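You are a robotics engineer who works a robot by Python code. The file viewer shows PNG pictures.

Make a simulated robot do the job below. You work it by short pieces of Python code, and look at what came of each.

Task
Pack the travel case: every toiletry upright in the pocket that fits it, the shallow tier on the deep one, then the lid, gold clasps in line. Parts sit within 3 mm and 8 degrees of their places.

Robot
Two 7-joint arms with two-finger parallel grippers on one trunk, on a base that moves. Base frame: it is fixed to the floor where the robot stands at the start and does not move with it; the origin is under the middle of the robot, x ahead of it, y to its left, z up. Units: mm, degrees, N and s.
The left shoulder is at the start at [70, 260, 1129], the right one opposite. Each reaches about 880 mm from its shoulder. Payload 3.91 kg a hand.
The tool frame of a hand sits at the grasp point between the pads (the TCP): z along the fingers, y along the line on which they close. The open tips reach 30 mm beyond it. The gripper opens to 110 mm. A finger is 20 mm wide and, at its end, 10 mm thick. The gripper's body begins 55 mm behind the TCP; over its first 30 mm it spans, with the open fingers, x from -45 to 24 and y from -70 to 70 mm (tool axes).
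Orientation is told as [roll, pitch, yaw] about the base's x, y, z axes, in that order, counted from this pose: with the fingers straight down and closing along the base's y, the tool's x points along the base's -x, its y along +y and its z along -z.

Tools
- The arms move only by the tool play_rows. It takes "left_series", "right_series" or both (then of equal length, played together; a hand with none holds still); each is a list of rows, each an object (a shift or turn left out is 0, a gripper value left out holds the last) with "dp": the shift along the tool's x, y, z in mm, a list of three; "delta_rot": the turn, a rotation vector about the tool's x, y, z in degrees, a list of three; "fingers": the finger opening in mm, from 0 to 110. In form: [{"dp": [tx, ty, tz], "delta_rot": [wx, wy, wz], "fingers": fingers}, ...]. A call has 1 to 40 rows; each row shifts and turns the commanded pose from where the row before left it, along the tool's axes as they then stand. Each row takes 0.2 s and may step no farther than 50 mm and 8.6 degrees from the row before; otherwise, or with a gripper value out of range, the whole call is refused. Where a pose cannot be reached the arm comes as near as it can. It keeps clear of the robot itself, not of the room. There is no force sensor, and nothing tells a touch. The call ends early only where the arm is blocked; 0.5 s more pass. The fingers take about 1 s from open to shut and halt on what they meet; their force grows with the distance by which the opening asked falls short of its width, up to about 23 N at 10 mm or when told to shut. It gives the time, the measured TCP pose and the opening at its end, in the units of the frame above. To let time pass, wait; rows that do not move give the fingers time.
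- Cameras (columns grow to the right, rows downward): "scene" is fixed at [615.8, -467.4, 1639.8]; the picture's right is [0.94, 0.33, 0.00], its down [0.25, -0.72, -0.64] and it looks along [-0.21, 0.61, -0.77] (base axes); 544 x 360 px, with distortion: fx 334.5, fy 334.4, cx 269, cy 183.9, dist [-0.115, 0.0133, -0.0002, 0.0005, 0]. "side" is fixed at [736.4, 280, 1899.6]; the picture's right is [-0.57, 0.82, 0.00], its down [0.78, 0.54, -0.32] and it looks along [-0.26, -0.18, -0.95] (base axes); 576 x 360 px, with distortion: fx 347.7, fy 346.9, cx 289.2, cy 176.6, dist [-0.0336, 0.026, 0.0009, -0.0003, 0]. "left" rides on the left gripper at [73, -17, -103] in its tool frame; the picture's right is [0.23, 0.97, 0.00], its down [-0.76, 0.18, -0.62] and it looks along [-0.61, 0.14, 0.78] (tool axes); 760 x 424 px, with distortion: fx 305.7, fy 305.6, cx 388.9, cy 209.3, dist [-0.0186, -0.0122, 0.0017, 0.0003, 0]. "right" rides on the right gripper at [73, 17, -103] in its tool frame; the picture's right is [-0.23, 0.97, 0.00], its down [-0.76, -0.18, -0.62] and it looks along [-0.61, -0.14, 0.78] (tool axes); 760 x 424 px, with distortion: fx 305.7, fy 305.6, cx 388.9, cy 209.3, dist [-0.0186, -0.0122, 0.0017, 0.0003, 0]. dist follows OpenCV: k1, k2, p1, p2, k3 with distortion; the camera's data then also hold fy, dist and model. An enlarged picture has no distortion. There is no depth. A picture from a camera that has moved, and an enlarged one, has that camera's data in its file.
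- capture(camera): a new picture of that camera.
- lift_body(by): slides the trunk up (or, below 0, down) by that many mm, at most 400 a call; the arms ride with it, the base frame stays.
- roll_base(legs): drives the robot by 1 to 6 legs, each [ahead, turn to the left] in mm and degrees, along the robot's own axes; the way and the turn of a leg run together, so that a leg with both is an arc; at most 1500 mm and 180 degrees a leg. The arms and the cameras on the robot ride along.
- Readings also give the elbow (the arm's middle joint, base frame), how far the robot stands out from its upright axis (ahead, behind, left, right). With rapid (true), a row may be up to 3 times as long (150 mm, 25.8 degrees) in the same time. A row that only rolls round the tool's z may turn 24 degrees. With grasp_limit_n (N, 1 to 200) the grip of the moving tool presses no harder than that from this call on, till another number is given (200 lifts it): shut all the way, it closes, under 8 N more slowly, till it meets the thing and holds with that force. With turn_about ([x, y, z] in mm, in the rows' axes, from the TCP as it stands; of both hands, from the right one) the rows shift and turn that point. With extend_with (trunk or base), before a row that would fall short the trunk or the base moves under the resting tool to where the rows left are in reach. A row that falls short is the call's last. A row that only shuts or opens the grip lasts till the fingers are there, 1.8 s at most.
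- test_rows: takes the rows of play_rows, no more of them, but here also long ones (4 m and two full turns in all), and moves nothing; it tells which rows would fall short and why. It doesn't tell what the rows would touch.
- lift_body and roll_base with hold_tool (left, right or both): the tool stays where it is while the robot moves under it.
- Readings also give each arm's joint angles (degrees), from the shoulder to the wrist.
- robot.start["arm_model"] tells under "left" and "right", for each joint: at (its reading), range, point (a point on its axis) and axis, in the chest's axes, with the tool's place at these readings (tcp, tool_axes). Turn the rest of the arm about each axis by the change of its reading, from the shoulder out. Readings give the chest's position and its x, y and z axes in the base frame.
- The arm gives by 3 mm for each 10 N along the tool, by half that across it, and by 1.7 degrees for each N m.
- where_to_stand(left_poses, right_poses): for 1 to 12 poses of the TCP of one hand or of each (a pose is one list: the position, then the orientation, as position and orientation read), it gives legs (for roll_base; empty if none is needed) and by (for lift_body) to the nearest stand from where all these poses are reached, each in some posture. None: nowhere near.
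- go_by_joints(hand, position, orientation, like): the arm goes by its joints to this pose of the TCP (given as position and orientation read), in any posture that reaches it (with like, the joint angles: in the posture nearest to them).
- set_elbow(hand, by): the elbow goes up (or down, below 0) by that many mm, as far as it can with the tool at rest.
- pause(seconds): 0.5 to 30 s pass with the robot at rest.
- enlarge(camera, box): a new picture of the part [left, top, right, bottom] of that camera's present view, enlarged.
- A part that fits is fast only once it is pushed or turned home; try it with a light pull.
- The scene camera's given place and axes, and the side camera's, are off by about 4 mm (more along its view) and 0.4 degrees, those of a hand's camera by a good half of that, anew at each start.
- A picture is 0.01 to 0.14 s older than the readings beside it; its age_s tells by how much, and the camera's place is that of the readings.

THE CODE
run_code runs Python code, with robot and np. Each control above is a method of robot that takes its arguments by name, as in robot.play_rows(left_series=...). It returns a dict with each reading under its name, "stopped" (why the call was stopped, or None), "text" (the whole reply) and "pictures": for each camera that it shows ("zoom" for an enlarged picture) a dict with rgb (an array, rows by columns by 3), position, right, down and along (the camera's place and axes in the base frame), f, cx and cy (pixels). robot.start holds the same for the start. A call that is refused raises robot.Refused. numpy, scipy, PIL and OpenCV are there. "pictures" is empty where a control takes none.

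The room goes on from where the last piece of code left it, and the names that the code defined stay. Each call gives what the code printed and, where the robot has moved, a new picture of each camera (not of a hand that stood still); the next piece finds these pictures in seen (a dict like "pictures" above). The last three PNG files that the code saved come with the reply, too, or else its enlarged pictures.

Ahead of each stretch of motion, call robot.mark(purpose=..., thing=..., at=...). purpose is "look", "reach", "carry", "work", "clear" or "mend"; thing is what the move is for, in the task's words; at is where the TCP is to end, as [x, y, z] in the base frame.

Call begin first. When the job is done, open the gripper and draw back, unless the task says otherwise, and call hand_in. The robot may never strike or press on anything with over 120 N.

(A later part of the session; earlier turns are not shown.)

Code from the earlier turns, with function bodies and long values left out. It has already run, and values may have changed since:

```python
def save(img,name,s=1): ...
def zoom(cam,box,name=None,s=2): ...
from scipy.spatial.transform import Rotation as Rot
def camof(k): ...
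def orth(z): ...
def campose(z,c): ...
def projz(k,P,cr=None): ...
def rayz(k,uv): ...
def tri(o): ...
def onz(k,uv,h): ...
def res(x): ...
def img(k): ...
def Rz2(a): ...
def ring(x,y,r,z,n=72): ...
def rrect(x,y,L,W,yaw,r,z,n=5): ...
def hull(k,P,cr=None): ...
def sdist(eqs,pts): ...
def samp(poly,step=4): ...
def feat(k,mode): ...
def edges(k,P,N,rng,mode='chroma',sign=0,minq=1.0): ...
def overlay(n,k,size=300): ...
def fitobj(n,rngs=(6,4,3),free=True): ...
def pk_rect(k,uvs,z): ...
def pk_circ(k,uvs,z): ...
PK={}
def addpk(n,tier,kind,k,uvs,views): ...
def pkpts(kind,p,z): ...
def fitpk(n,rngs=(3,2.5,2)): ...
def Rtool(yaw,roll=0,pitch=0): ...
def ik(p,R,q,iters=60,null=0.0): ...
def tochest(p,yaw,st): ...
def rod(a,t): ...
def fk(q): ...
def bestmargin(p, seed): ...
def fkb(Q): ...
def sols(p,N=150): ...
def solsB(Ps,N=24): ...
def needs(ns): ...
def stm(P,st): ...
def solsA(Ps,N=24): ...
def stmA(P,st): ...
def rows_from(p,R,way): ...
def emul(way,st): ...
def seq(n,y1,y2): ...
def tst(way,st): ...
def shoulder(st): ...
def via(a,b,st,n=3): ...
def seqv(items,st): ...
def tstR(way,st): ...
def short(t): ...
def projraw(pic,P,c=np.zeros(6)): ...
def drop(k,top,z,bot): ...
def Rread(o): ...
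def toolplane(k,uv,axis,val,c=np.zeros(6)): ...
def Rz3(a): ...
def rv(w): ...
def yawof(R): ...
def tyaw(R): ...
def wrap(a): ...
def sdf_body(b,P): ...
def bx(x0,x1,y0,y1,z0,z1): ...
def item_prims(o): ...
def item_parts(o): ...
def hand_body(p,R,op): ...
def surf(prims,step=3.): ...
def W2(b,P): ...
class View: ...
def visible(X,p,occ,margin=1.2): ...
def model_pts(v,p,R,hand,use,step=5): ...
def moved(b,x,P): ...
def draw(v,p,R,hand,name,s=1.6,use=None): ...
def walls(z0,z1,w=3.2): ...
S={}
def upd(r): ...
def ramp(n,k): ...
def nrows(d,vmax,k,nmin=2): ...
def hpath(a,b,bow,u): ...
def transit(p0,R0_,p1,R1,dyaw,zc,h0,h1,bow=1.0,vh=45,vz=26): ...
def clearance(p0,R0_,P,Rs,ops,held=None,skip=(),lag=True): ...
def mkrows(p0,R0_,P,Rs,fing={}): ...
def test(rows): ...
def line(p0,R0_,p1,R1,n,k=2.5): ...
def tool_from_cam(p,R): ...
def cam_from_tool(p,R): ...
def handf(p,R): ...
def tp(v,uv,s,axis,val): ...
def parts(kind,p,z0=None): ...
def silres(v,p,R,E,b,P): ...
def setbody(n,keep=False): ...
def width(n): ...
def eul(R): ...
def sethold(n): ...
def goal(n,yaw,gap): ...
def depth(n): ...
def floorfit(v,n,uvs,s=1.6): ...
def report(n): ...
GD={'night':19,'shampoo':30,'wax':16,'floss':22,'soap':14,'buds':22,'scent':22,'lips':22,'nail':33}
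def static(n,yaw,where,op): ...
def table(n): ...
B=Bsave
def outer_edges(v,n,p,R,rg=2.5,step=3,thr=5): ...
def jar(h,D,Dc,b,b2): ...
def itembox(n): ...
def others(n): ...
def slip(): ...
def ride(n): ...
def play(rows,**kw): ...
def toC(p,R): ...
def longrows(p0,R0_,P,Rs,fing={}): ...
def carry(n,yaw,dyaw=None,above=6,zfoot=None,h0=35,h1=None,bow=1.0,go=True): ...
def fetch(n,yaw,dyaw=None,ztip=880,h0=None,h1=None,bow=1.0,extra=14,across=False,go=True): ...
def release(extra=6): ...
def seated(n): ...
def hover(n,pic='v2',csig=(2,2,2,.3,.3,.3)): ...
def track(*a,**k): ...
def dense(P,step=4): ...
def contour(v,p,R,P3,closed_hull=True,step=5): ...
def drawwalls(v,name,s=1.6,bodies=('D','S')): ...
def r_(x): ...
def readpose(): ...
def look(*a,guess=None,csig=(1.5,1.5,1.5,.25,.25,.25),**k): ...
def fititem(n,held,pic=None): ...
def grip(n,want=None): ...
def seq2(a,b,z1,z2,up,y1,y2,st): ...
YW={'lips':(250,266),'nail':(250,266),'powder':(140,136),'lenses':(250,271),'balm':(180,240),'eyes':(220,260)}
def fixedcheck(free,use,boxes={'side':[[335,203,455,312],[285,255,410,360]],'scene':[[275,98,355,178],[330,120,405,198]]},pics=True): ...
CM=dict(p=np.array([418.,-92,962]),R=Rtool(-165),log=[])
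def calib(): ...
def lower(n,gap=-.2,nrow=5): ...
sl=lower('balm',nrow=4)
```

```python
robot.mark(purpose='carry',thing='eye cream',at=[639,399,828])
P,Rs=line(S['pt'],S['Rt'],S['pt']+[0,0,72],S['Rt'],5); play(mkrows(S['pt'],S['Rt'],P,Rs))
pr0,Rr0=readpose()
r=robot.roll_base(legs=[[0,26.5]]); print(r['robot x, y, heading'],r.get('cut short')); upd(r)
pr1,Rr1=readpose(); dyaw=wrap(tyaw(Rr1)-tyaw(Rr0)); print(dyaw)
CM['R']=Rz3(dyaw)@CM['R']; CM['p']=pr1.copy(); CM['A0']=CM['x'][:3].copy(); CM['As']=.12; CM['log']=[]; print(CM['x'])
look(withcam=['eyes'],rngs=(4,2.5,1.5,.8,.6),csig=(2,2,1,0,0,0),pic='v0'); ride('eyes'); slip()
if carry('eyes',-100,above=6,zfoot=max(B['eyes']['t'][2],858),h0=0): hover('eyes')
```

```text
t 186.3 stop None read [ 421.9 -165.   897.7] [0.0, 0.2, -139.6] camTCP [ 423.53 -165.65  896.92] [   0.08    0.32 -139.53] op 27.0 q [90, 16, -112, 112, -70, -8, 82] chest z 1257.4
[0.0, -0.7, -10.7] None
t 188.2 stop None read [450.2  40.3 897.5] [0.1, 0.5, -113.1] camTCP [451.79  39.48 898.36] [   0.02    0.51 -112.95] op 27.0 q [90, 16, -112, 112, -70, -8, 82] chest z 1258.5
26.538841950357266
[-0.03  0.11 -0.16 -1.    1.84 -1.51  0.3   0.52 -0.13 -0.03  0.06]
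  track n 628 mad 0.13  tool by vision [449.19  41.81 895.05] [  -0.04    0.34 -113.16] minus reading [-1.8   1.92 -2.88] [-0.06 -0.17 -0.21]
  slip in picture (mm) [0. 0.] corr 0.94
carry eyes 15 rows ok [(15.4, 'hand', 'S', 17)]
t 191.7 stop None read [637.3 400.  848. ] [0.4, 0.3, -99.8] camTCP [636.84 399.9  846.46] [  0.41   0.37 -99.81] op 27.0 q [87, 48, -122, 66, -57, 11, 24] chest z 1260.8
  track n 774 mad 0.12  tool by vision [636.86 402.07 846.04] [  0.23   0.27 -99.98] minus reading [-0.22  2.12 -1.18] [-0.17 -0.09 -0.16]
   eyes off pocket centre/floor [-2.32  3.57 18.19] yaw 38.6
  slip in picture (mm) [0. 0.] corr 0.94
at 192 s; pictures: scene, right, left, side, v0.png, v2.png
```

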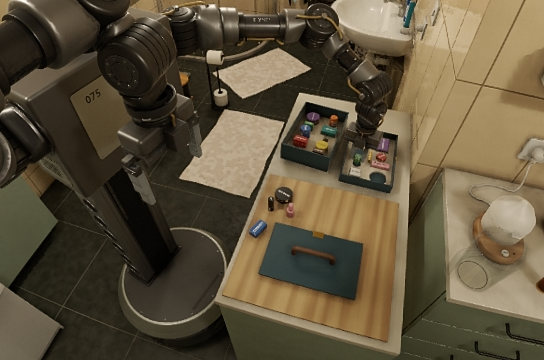

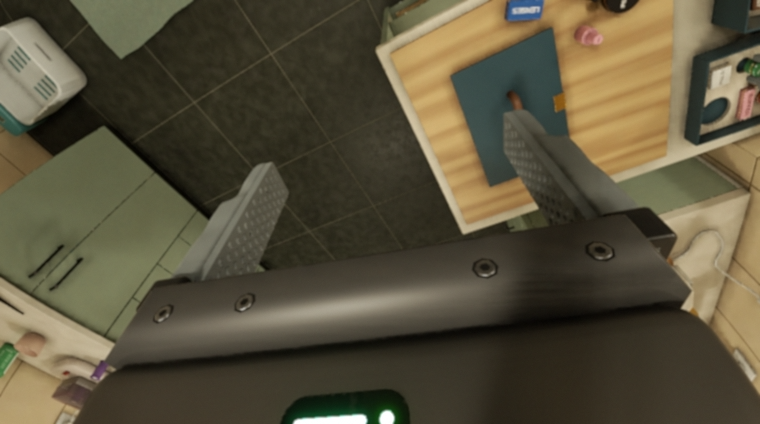

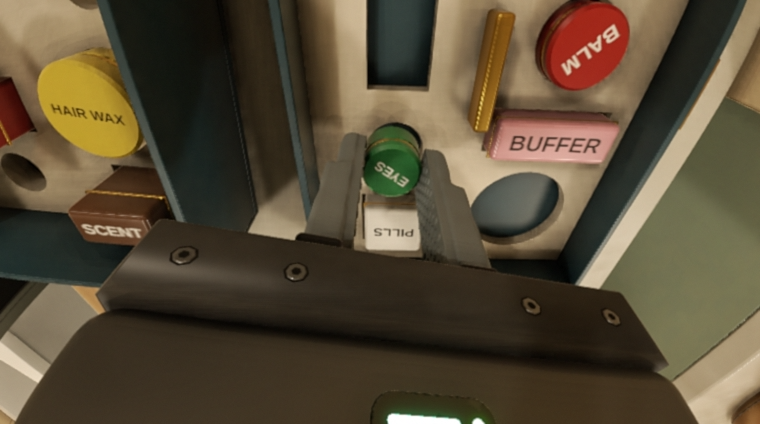

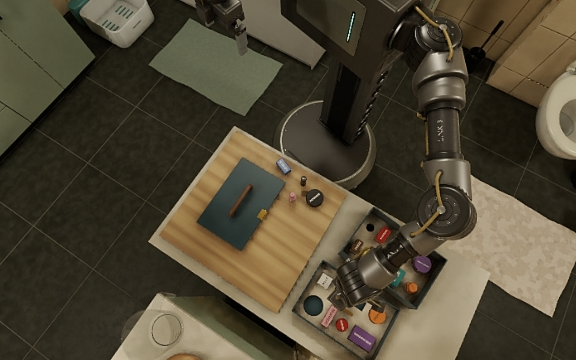

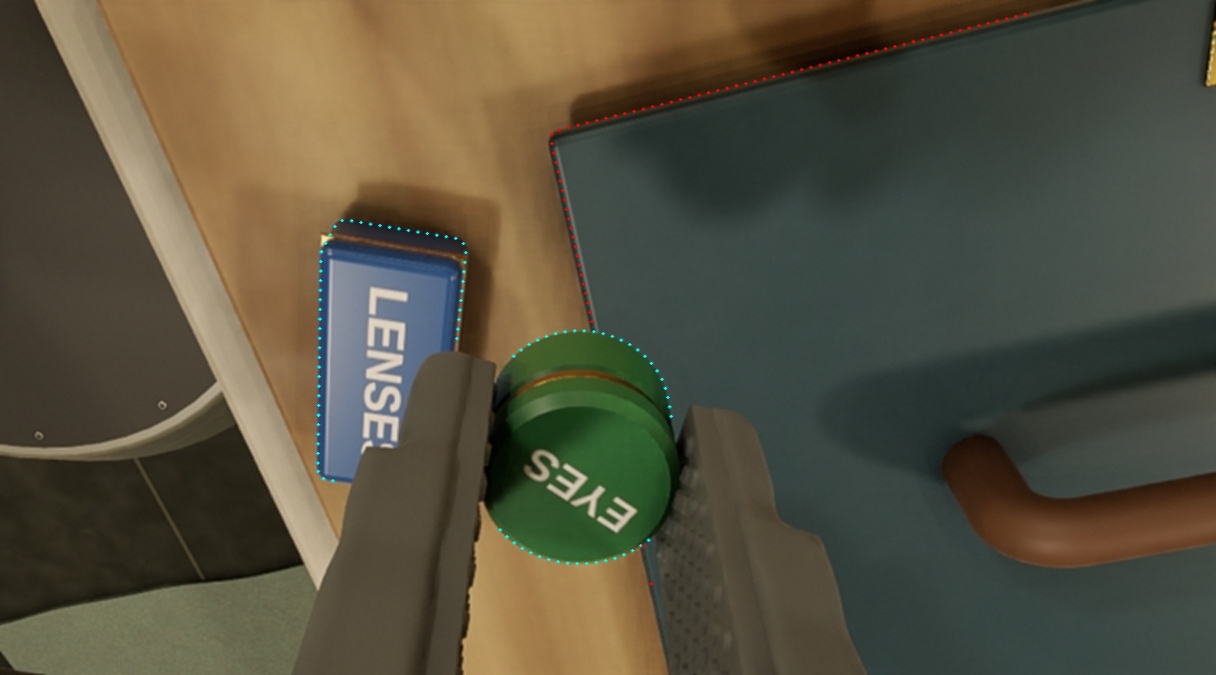

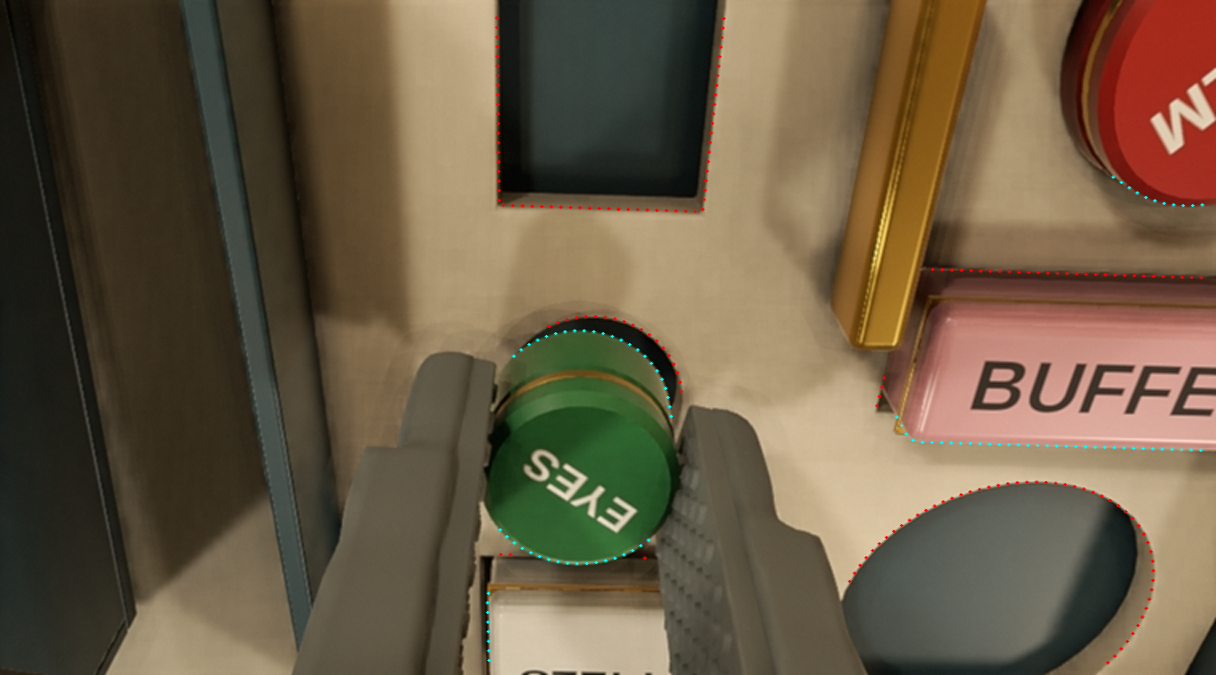

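```python
CM['As']=.6
def approach(n,above=3,gain=.85):
    p1,R1=goal(n,tyaw(S['Rt']),depth(n)+above); p0,R0_=S['pt'],S['Rt']; c=p1+R1@S['ht']; w=Rot.from_matrix(R1@R0_.T).as_rotvec(degrees=True)
    if np.linalg.norm(w[:2])<.6: R1=Rz3(w[2] if abs(w[2])>.3 else 0)@R0_; p1=c-R1@S['ht']
    p1[:2]=p0[:2]+(p1-p0)[:2]*gain; P,Rs=line(p0,R0_,p1,R1,3,1.5); play(mkrows(p0,R0_,P,Rs)); S['goal']=(p1,R1); return hover(n)
def lower(n,gap=-.2,nrow=5,gain=.8):
    p1,R1=goal(n,tyaw(S['Rt']),gap); p0,R0_=S['pt'],S['Rt']; w=Rot.from_matrix(R1@R0_.T).as_rotvec(degrees=True)
    if np.linalg.norm(w[:2])<.6:
        c=p1+R1@S['ht']; R1=Rz3(w[2] if abs(w[2])>.3 else 0)@R0_; p1=c-R1@S['ht']
    print('  correction',p1-p0,w); p1[:2]=p0[:2]+(p1-p0)[:2]*gain
    lat=np.linalg.norm((p1-p0)[:2]); free=max(p0[2]-p1[2]+gap-depth(n),0)
    ra=Rot.from_matrix(R1@R0_.T).as_rotvec(); tot=p0[2]-p1[2]
    zs=[min(1.0,free*.2),min(3,free*.6)]; us=[.9,1.]
    if lat>1.0: zs=[.4,min(1.5,free*.25),min(3.5,free*.6)]; us=[.7,1,1]
    k=nrow-2; zs+=list(zs[-1]+(tot-zs[-1])*np.sin(np.pi/2*np.arange(1,k+1)/k)**1.3); us+=[1]*k
    P=[np.r_[p0[:2]+(p1-p0)[:2]*u,p0[2]-z] for z,u in zip(zs,us)]; Rs=[Rot.from_rotvec(ra*u).as_matrix()@R0_ for u in us]
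    play(mkrows(p0,R0_,P,Rs)); B[n]['in']=PK[n]['tier']; S['goal']=(p1,R1)
    sl=hover(n,'v3',(1,1,1,.2,.2,.2)); print('  drift',S['pt']-p1); return sl
approach('eyes')
sl=lower('eyes',nrow=4,gain=1.0)
if sl<.6 and seated('eyes'):
    release(); fetch('lenses',-110,ztip=868)
```

```text
t 192.6 stop None read [641.9 396.8 837.3] [0.3, 0.2, -99.8] camTCP [642.2  396.87 836.94] [  0.3    0.28 -99.76] op 27.0 q [86, 46, -122, 64, -56, 11, 23] chest z 1260.8
  track n 796 mad 0.12  tool by vision [640.71 398.98 837.18] [   0.16    0.17 -100.05] minus reading [-1.34  2.15  0.06] [-0.14 -0.11 -0.29]
   eyes off pocket centre/floor [1.41 0.35 9.32] yaw 38.5
  slip in picture (mm) [0. 0.] corr 0.94
  correction [-1.41 -0.38 -9.52] [0.06 0.08 0.  ]
t 193.9 stop None read [640.2 396.6 830.1] [0.3, 0.3, -99.8] camTCP [641.13 396.27 828.99] [  0.32   0.4  -99.87] op 27.0 q [84, 46, -122, 64, -56, 11, 23] chest z 1260.8
  track n 746 mad 0.11  tool by vision [639.64 398.93 828.85] [   0.16    0.26 -100.08] minus reading [-1.02  2.5  -0.69] [-0.17 -0.13 -0.21]
   eyes off pocket centre/floor [0.35 0.38 1.  ] yaw 38.5
  slip in picture (mm) [0. 0.] corr 0.95
  drift [0.33 0.33 1.2 ]
t 194.7 stop None read [639.9 396.5 829.7] [0.3, 0.3, -99.8] camTCP [640.   395.94 829.4 ] [  0.38   0.33 -99.81] op 33.2 q [84, 46, -122, 64, -56, 11, 23] chest z 1260.8
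  slip in picture (mm) [ 0.1  -0.62] corr 0.95
fetch lenses 21 rows ok [(2.4, 'hand', 'eyes', 1), (7.0, 'hand', 'lenses', 23), (12.1, 'hand', 'S', 0), (12.2, 'hand', 'L', 21)]
t 199.4 stop None read [406.2  27.9 829.9] [-0.1, -0.2, -109.2] camTCP [406.99  28.01 829.82] [  -0.01   -0.1  -109.19] op 40.7 q [82, 12, -116, 111, -66, -17, 88] chest z 1257.0
  track n 235 mad 0.05  tool by vision [404.75  29.23 827.16] [  -0.07   -0.22 -109.45] minus reading [-1.84  1.28 -2.7 ] [-0.06 -0.12 -0.27]
  fit lenses [406.01  29.69 786.  ] yaw 70.5 shape [18.62 53.64 27.64 70.4 ] dz -1.25 n 321 inl 0.69 tool [405.09  29.42 828.41]
  item in tool [ 0.72  0.83 42.41] want z 39.6
at 199 s; pictures: scene, left, side, v2.png, v3.png, v0.png
```

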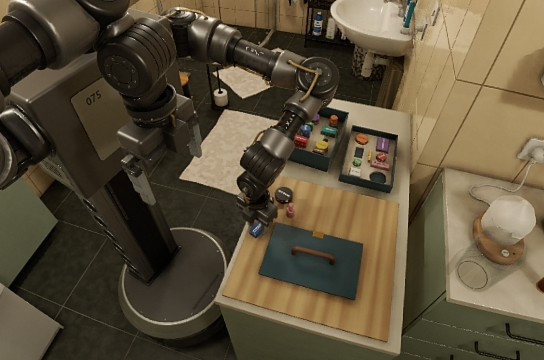

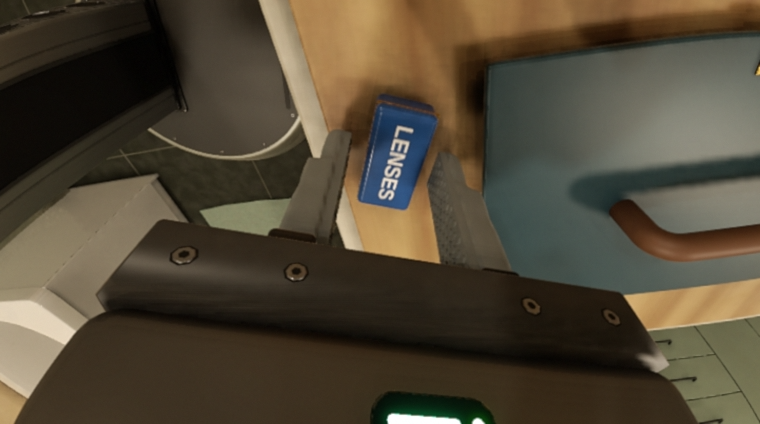

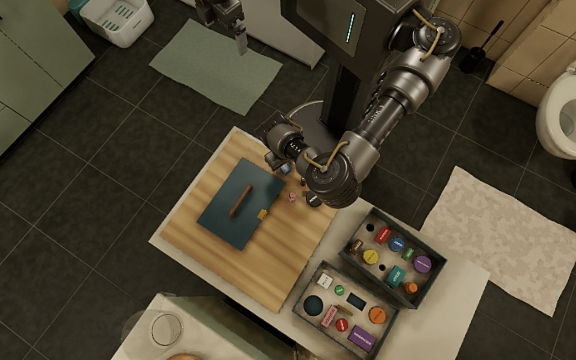

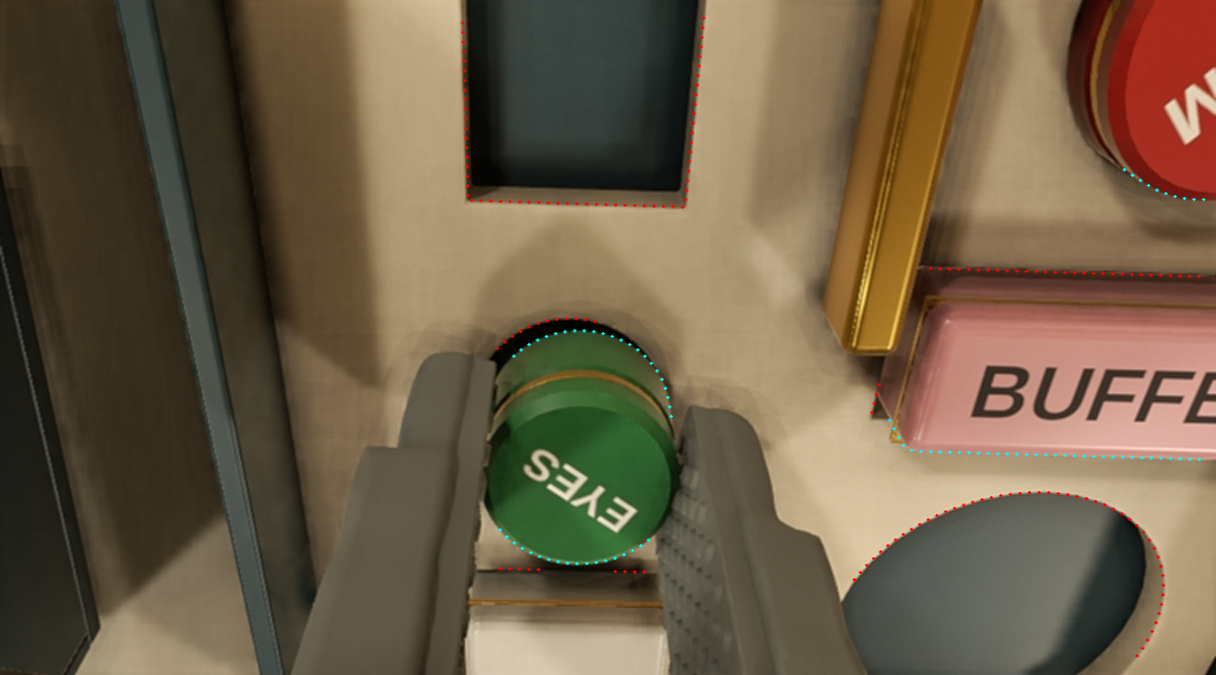

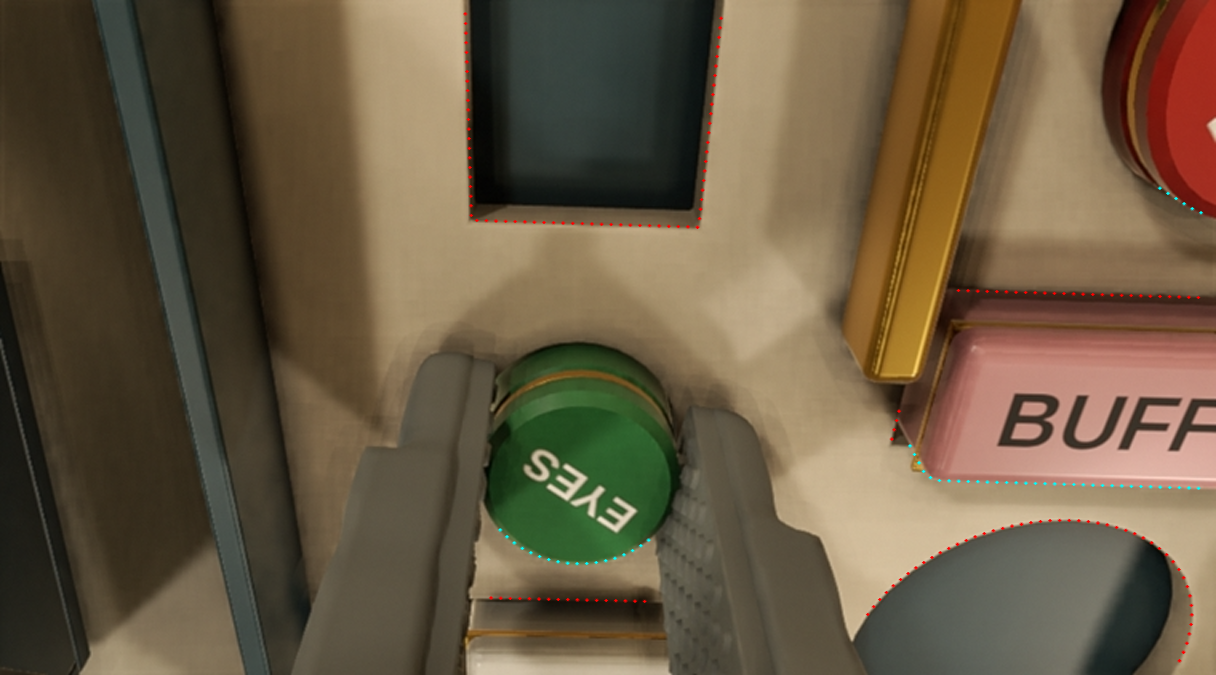

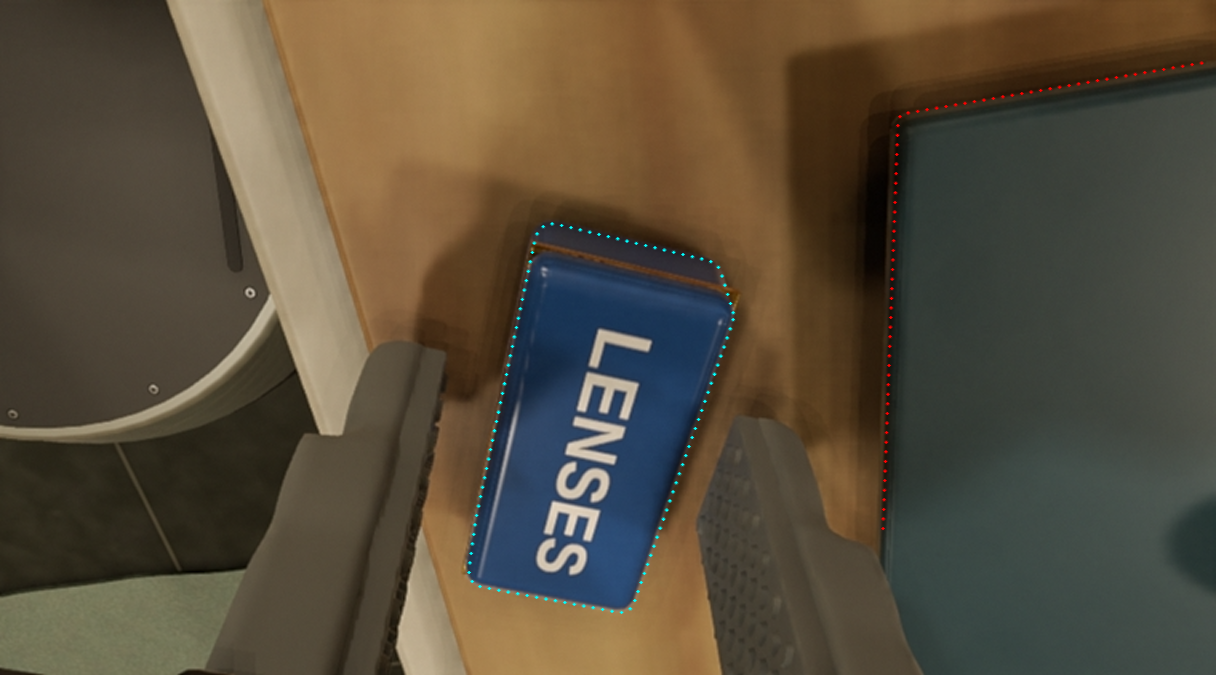

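```python
grip('lenses',want=39.8)
if abs(S['op']-27)<2.5 and carry('lenses',-89,above=6,zfoot=862): hover('lenses')
```

```text
corrected by [0.72 0.83 2.61] -0.0528764074330752
t 200.3 stop None read [408.1  30.4 827.2] [-0.1, -0.2, -109.2] camTCP [408.53  29.61 825.93] [  -0.06   -0.12 -109.23] op 27.0 q [82, 12, -116, 110, -66, -17, 88] chest z 1257.0
  track n 254 mad 0.06  tool by vision [405.87  31.2  825.32] [  -0.11   -0.19 -109.42] minus reading [-2.45  1.19 -1.24] [-0.05 -0.08 -0.19]
  fit lenses [404.99  29.67 786.  ] yaw 70.2 shape [18.84 53.8  27.8  70.4 ] dz 0.17 n 191 inl 0.90 tool [405.87  31.2  825.15]
  in hand [-1.6  -0.25 39.16] yaw 179.63 tilt [-0.11 -0.19]
carry lenses 21 rows ok [(12.3, 'hand', 'S', 23)]
t 205.0 stop None read [639.  457.2 841.8] [0.1, 0.1, -88.1] camTCP [639.8  457.51 842.71] [  0.13   0.1  -88.05] op 27.0 q [85, 49, -122, 57, -57, 15, 26] chest z 1258.7
  track n 745 mad 0.13  tool by vision [639.53 459.08 841.69] [ -0.01   0.01 -88.15] minus reading [ 0.13  1.73 -0.57] [-0.14 -0.09 -0.1 ]
   lenses off pocket centre/floor [ 1.34 -0.65 13.88] yaw 90.2
  slip in picture (mm) [0. 0.] corr 0.86
at 205 s; pictures: scene, left, side, v1.png, v2.png
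```

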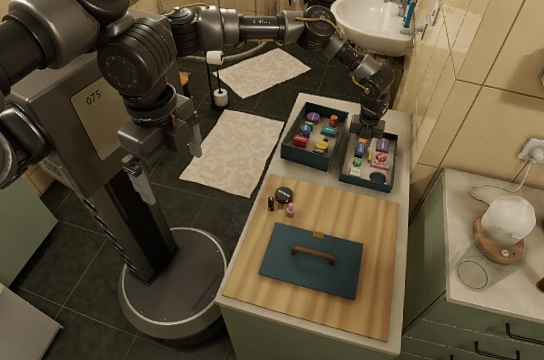

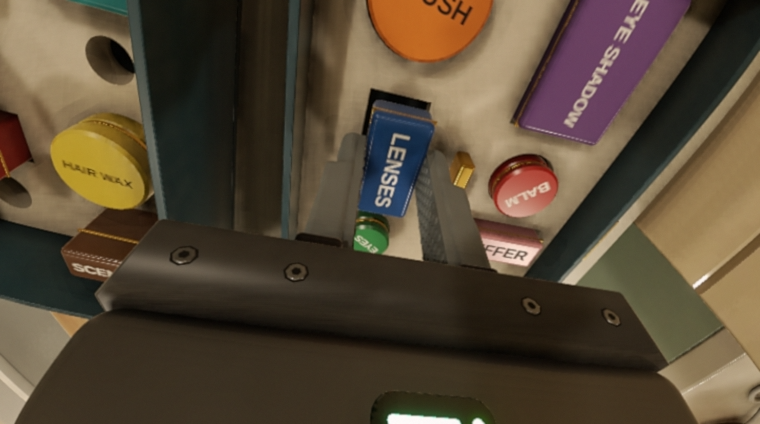

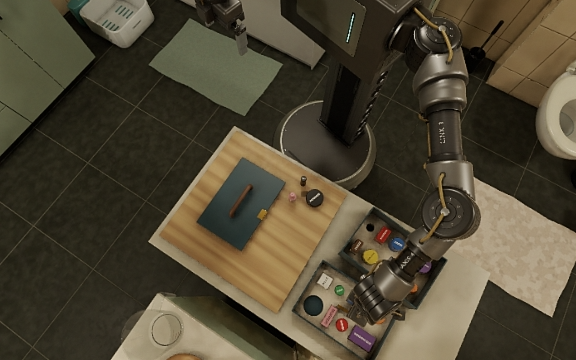

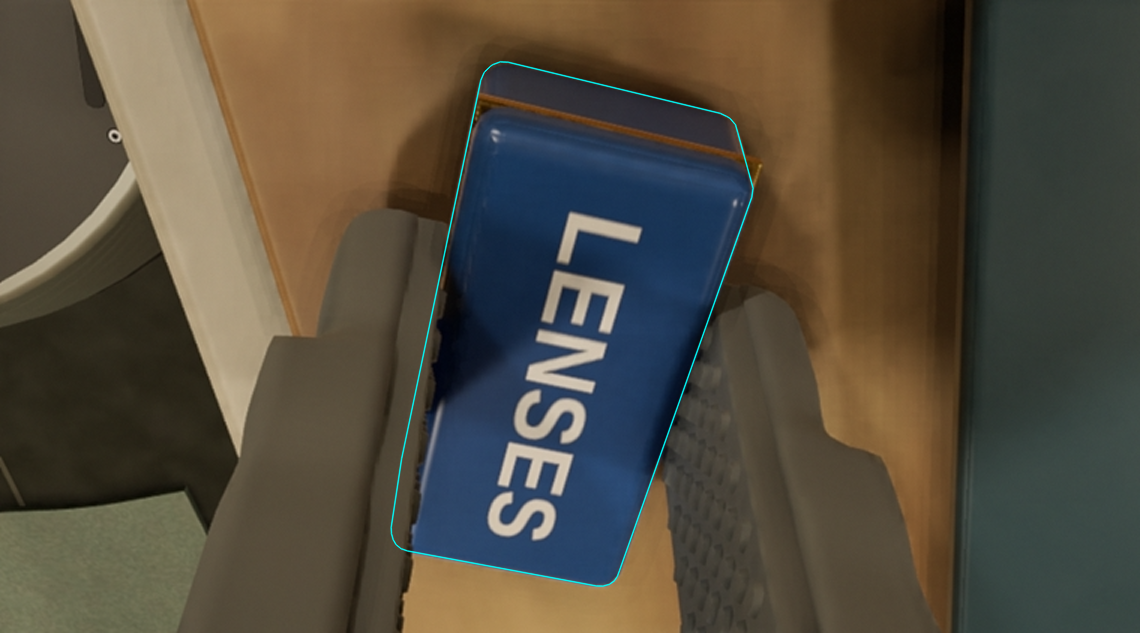

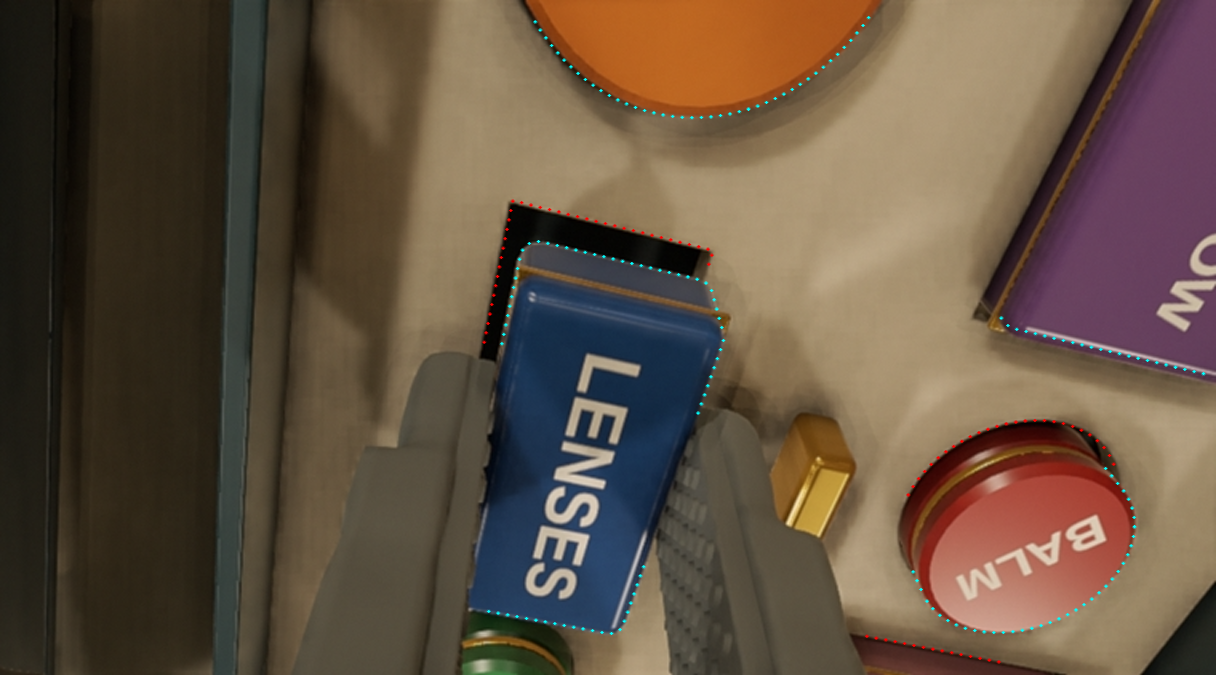

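```python
sl=lower('lenses',nrow=4,gain=.9)
GD['nail']=34
if sl<.6 and seated('lenses'):
    release(); fetch('nail',-94,ztip=872,h1=52)
```

```text
correction [ -1.36   0.62 -14.08] [-0.21  0.1  -0.23]
t 206.3 stop None read [638.9 457.8 829.5] [0.1, 0.0, -88.1] camTCP [638.25 456.68 828.56] [  0.16  -0.01 -88.14] op 27.0 q [83, 49, -122, 56, -56, 16, 26] chest z 1258.7
  track n 604 mad 0.09  tool by vision [638.09 459.58 827.79] [  0.01  -0.08 -88.14] minus reading [-0.49  2.34 -1.24] [-0.15 -0.06 -0.01]
   lenses off pocket centre/floor [-0.07 -0.17 -0.02] yaw 90.2
  slip in picture (mm) [0. 0.] corr 0.86
  drift [-0.22 -0.05  0.17]
t 207.1 stop None read [638.  457.7 826.2] [0.0, 0.0, -88.1] camTCP [638.53 457.19 827.64] [ -0.09   0.11 -88.1 ] op 33.5 q [83, 49, -122, 56, -56, 16, 26] chest z 1258.7
  slip in picture (mm) [0.32 0.16] corr 0.84
fetch nail 20 rows ok [(2.8, 'hand', 'lenses', 0), (7.0, 'hand', 'nail', 22), (8.8, 'hand', 'S', 0)]
t 211.6 stop None read [482.3 113.7 838.5] [-0.2, -0.2, -93.8] camTCP [481.61 113.81 837.34] [ -0.24   0.07 -93.71] op 39.4 q [82, 28, -112, 106, -67, -13, 84] chest z 1256.9
  track n 459 mad 0.07  tool by vision [480.97 115.96 835.91] [ -0.26  -0.11 -93.93] minus reading [-0.98  2.21 -2.01] [-0.02 -0.18 -0.21]
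  fit nail [480.02 116.42 786.  ] yaw -0.0 shape [54.56 25.08 14.84 29.92] dz 0.09 n 290 inl 0.78 tool [480.97 115.96 835.82]
  item in tool [ 0.49 -0.75 49.82] want z 50.5
at 212 s; pictures: scene, left, side, v3.png, v0.png
```

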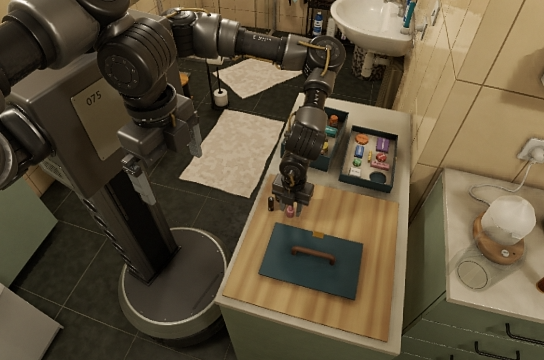

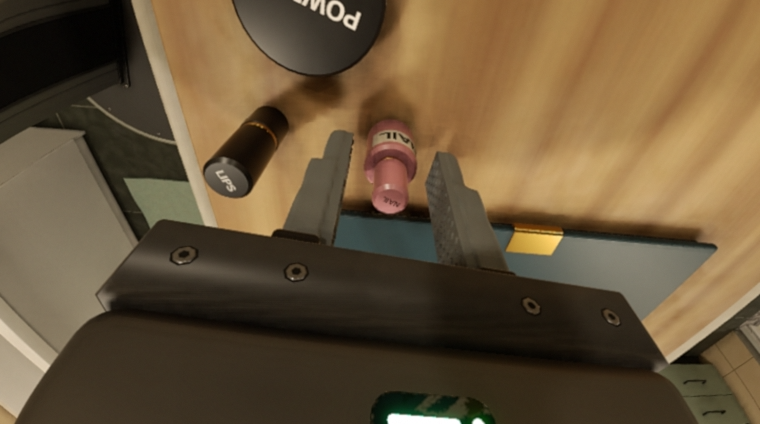

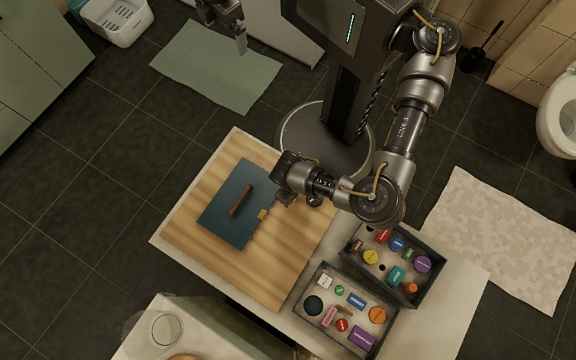

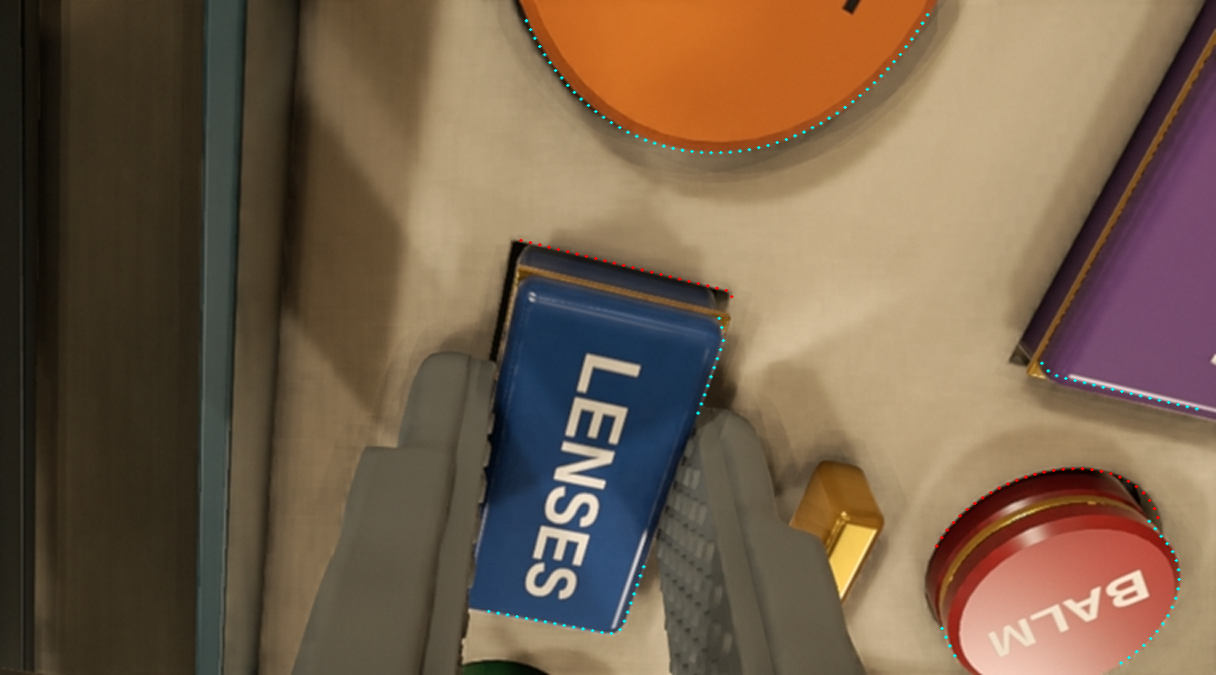

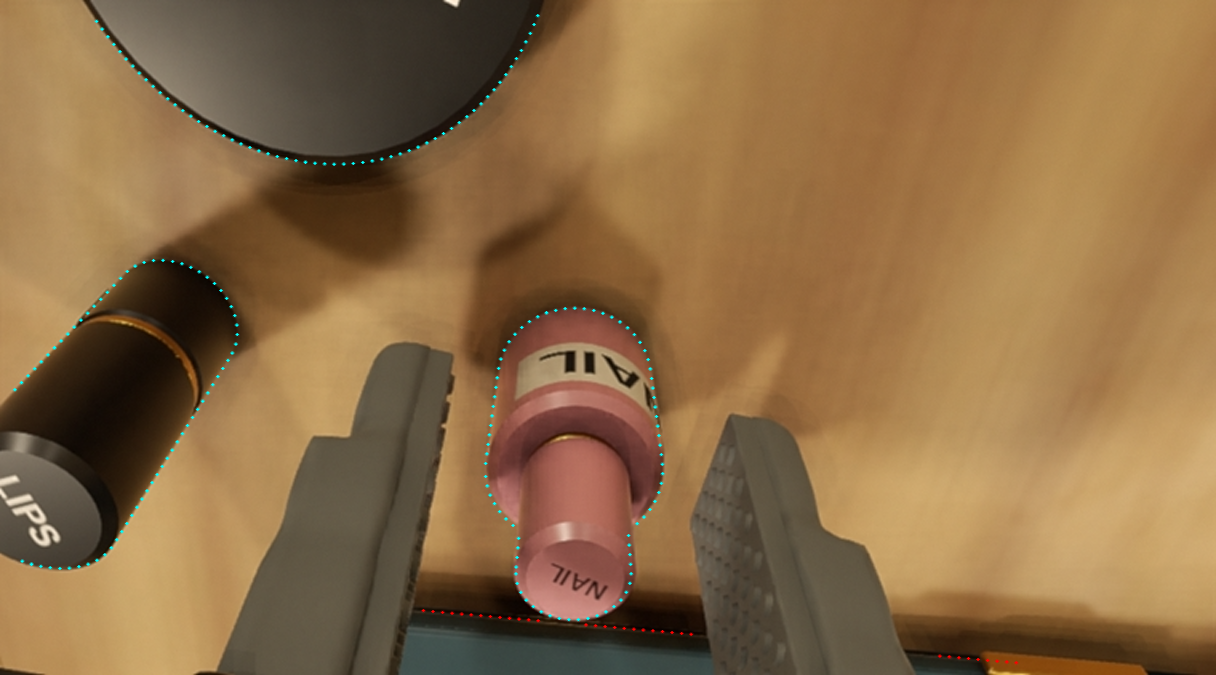

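```python
grip('nail')
if abs(S['op']-24)<2.5 and carry('nail',-94,above=6,zfoot=870,h0=45,bow=0.3): hover('nail')
```

```text
t 212.4 stop None read [482.4 113.8 838.1] [-0.2, -0.2, -93.8] camTCP [481.71 113.9  837.04] [ -0.25   0.07 -93.7 ] op 23.2 q [82, 28, -112, 106, -67, -13, 84] chest z 1256.9
  track n 429 mad 0.07  tool by vision [481.26 116.03 835.66] [ -0.25  -0.11 -93.92] minus reading [-0.8   2.17 -1.91] [-0.   -0.17 -0.21]
  fit nail [480.95 116.39 786.  ] yaw -0.0 shape [54.67 25.07 14.83 30.08] dz 0.27 n 183 inl 0.73 tool [481.26 116.03 835.4 ]
  in hand [ 0.43 -0.11 49.4 ] yaw 93.91 tilt [ 0.09 -0.26]
carry nail 18 rows ok [(15.4, 'held', 'D', 15), (17.0, 'held', 'plasters', 20), (17.8, 'hand', 'D', 16)]
t 216.4 stop None read [422.3 374.  858.2] [-0.1, -0.1, -93.8] camTCP [422.76 373.74 858.1 ] [ -0.14   0.04 -93.73] op 23.2 q [87, 70, -120, 120, -61, -16, 53] chest z 1259.7
  track n 752 mad 0.11  tool by vision [422.17 375.08 857.1 ] [ -0.12  -0.07 -93.82] minus reading [-0.36  1.21 -1.05] [ 0.03 -0.12 -0.09]
   nail off pocket centre/floor [-0.54  1.43 20.3 ] yaw -176.1
  slip in picture (mm) [0. 0.] corr 0.81
at 216 s; pictures: scene, left, side, v1.png, v2.png
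```

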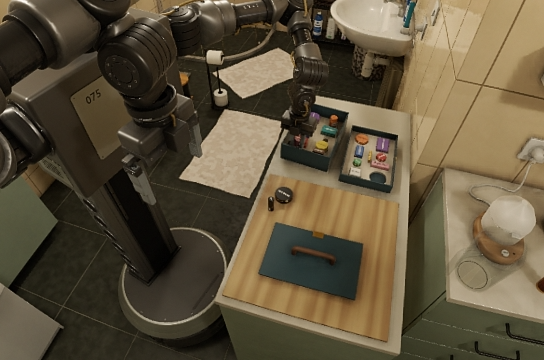

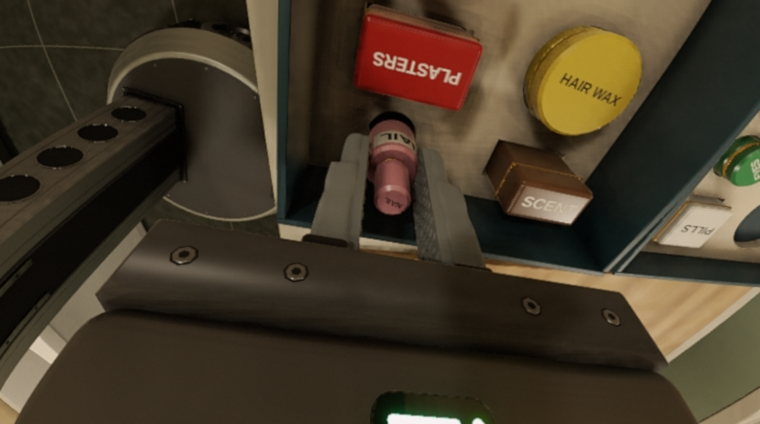

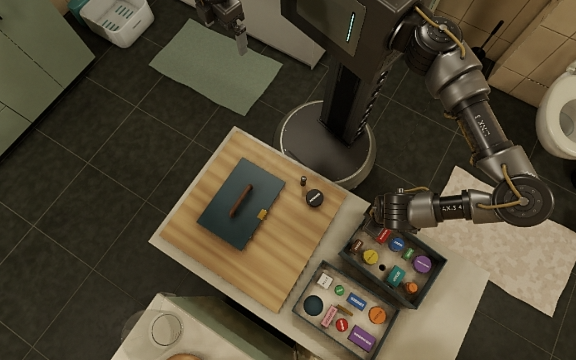

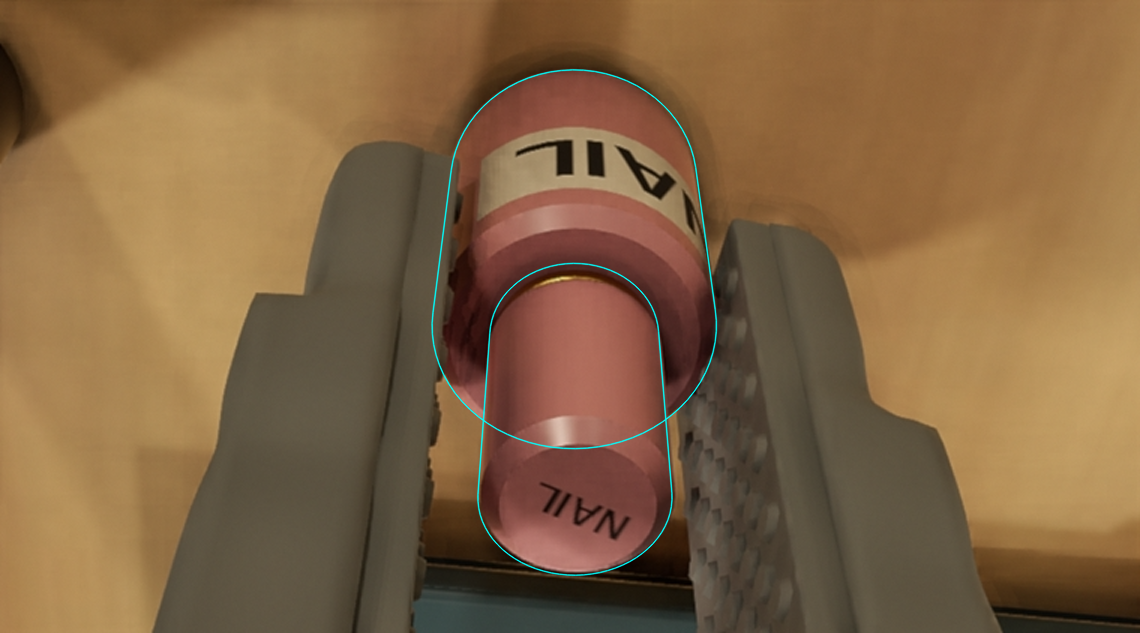

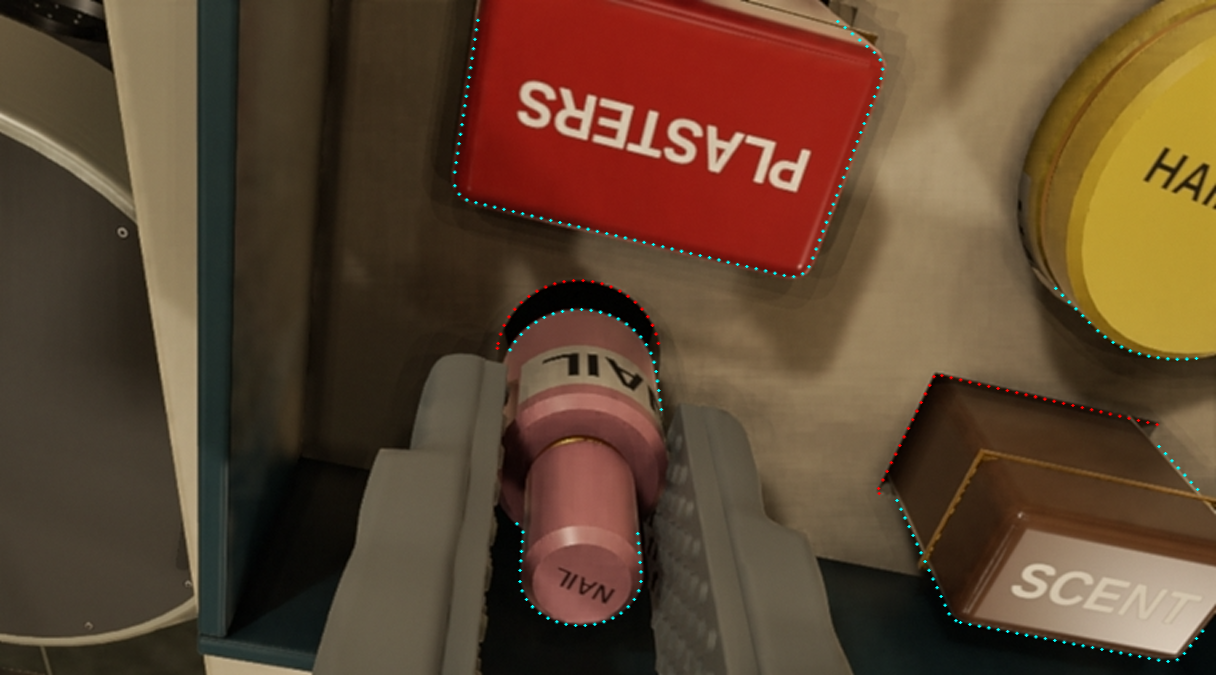

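```python
sl=lower('nail',gap=0,gain=.9)
GD['lips']=27
if sl<.6 and seated('nail'):
    release(); fetch('lips',-94,ztip=876,h1=48,bow=.3,extra=12)
```

```text
correction [ -0.45   1.46 -20.3 ] [-0.02  0.14 -0.  ]
t 218.0 stop None read [421.1 374.1 836.9] [0.1, 0.0, -93.8] camTCP [422.88 373.85 837.95] [ -0.03  -0.05 -93.79] op 23.2 q [84, 70, -120, 118, -58, -18, 51] chest z 1259.7
  track n 671 mad 0.07  tool by vision [421.85 375.94 836.47] [ -0.05  -0.08 -93.96] minus reading [-0.14  1.96 -0.95] [-0.02 -0.03 -0.18]
   nail off pocket centre/floor [-0.22  0.6  -0.32] yaw -176.3
  slip in picture (mm) [0. 0.] corr 0.82
  drift [ 0.08 -0.46 -0.32]
t 218.5 stop None read [421.1 374.2 836.7] [0.0, -0.1, -93.8] camTCP [422.96 373.91 837.78] [ -0.04  -0.07 -93.78] op 29.7 q [84, 70, -120, 118, -58, -18, 50] chest z 1259.7
  slip in picture (mm) [-0.23  0.  ] corr 0.76
fetch lips 17 rows ok [(2.3, 'hand', 'nail', 0), (6.0, 'hand', 'lips', 19), (14.4, 'hand', 'D', 0)]
t 222.4 stop None read [416.8 113.2 846.8] [0.1, 0.3, -93.8] camTCP [418.04 111.36 845.68] [ -0.     0.33 -93.66] op 31.0 q [84, 26, -115, 120, -68, -19, 98] chest z 1254.2
  track n 291 mad 0.04  tool by vision [415.55 114.01 843.7 ] [ -0.02   0.28 -93.9 ] minus reading [-1.87  1.73 -2.54] [-0.02 -0.05 -0.23]
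  fit lips [416.33 116.48 786.  ] yaw 0.0 shape [54.67 19.02] dz 0.07 n 278 inl 0.69 tool [415.67 113.87 843.63]
  item in tool [ 2.37  0.5  57.64] want z 57.6
at 222 s; pictures: scene, left, side, v3.png, v0.png
```

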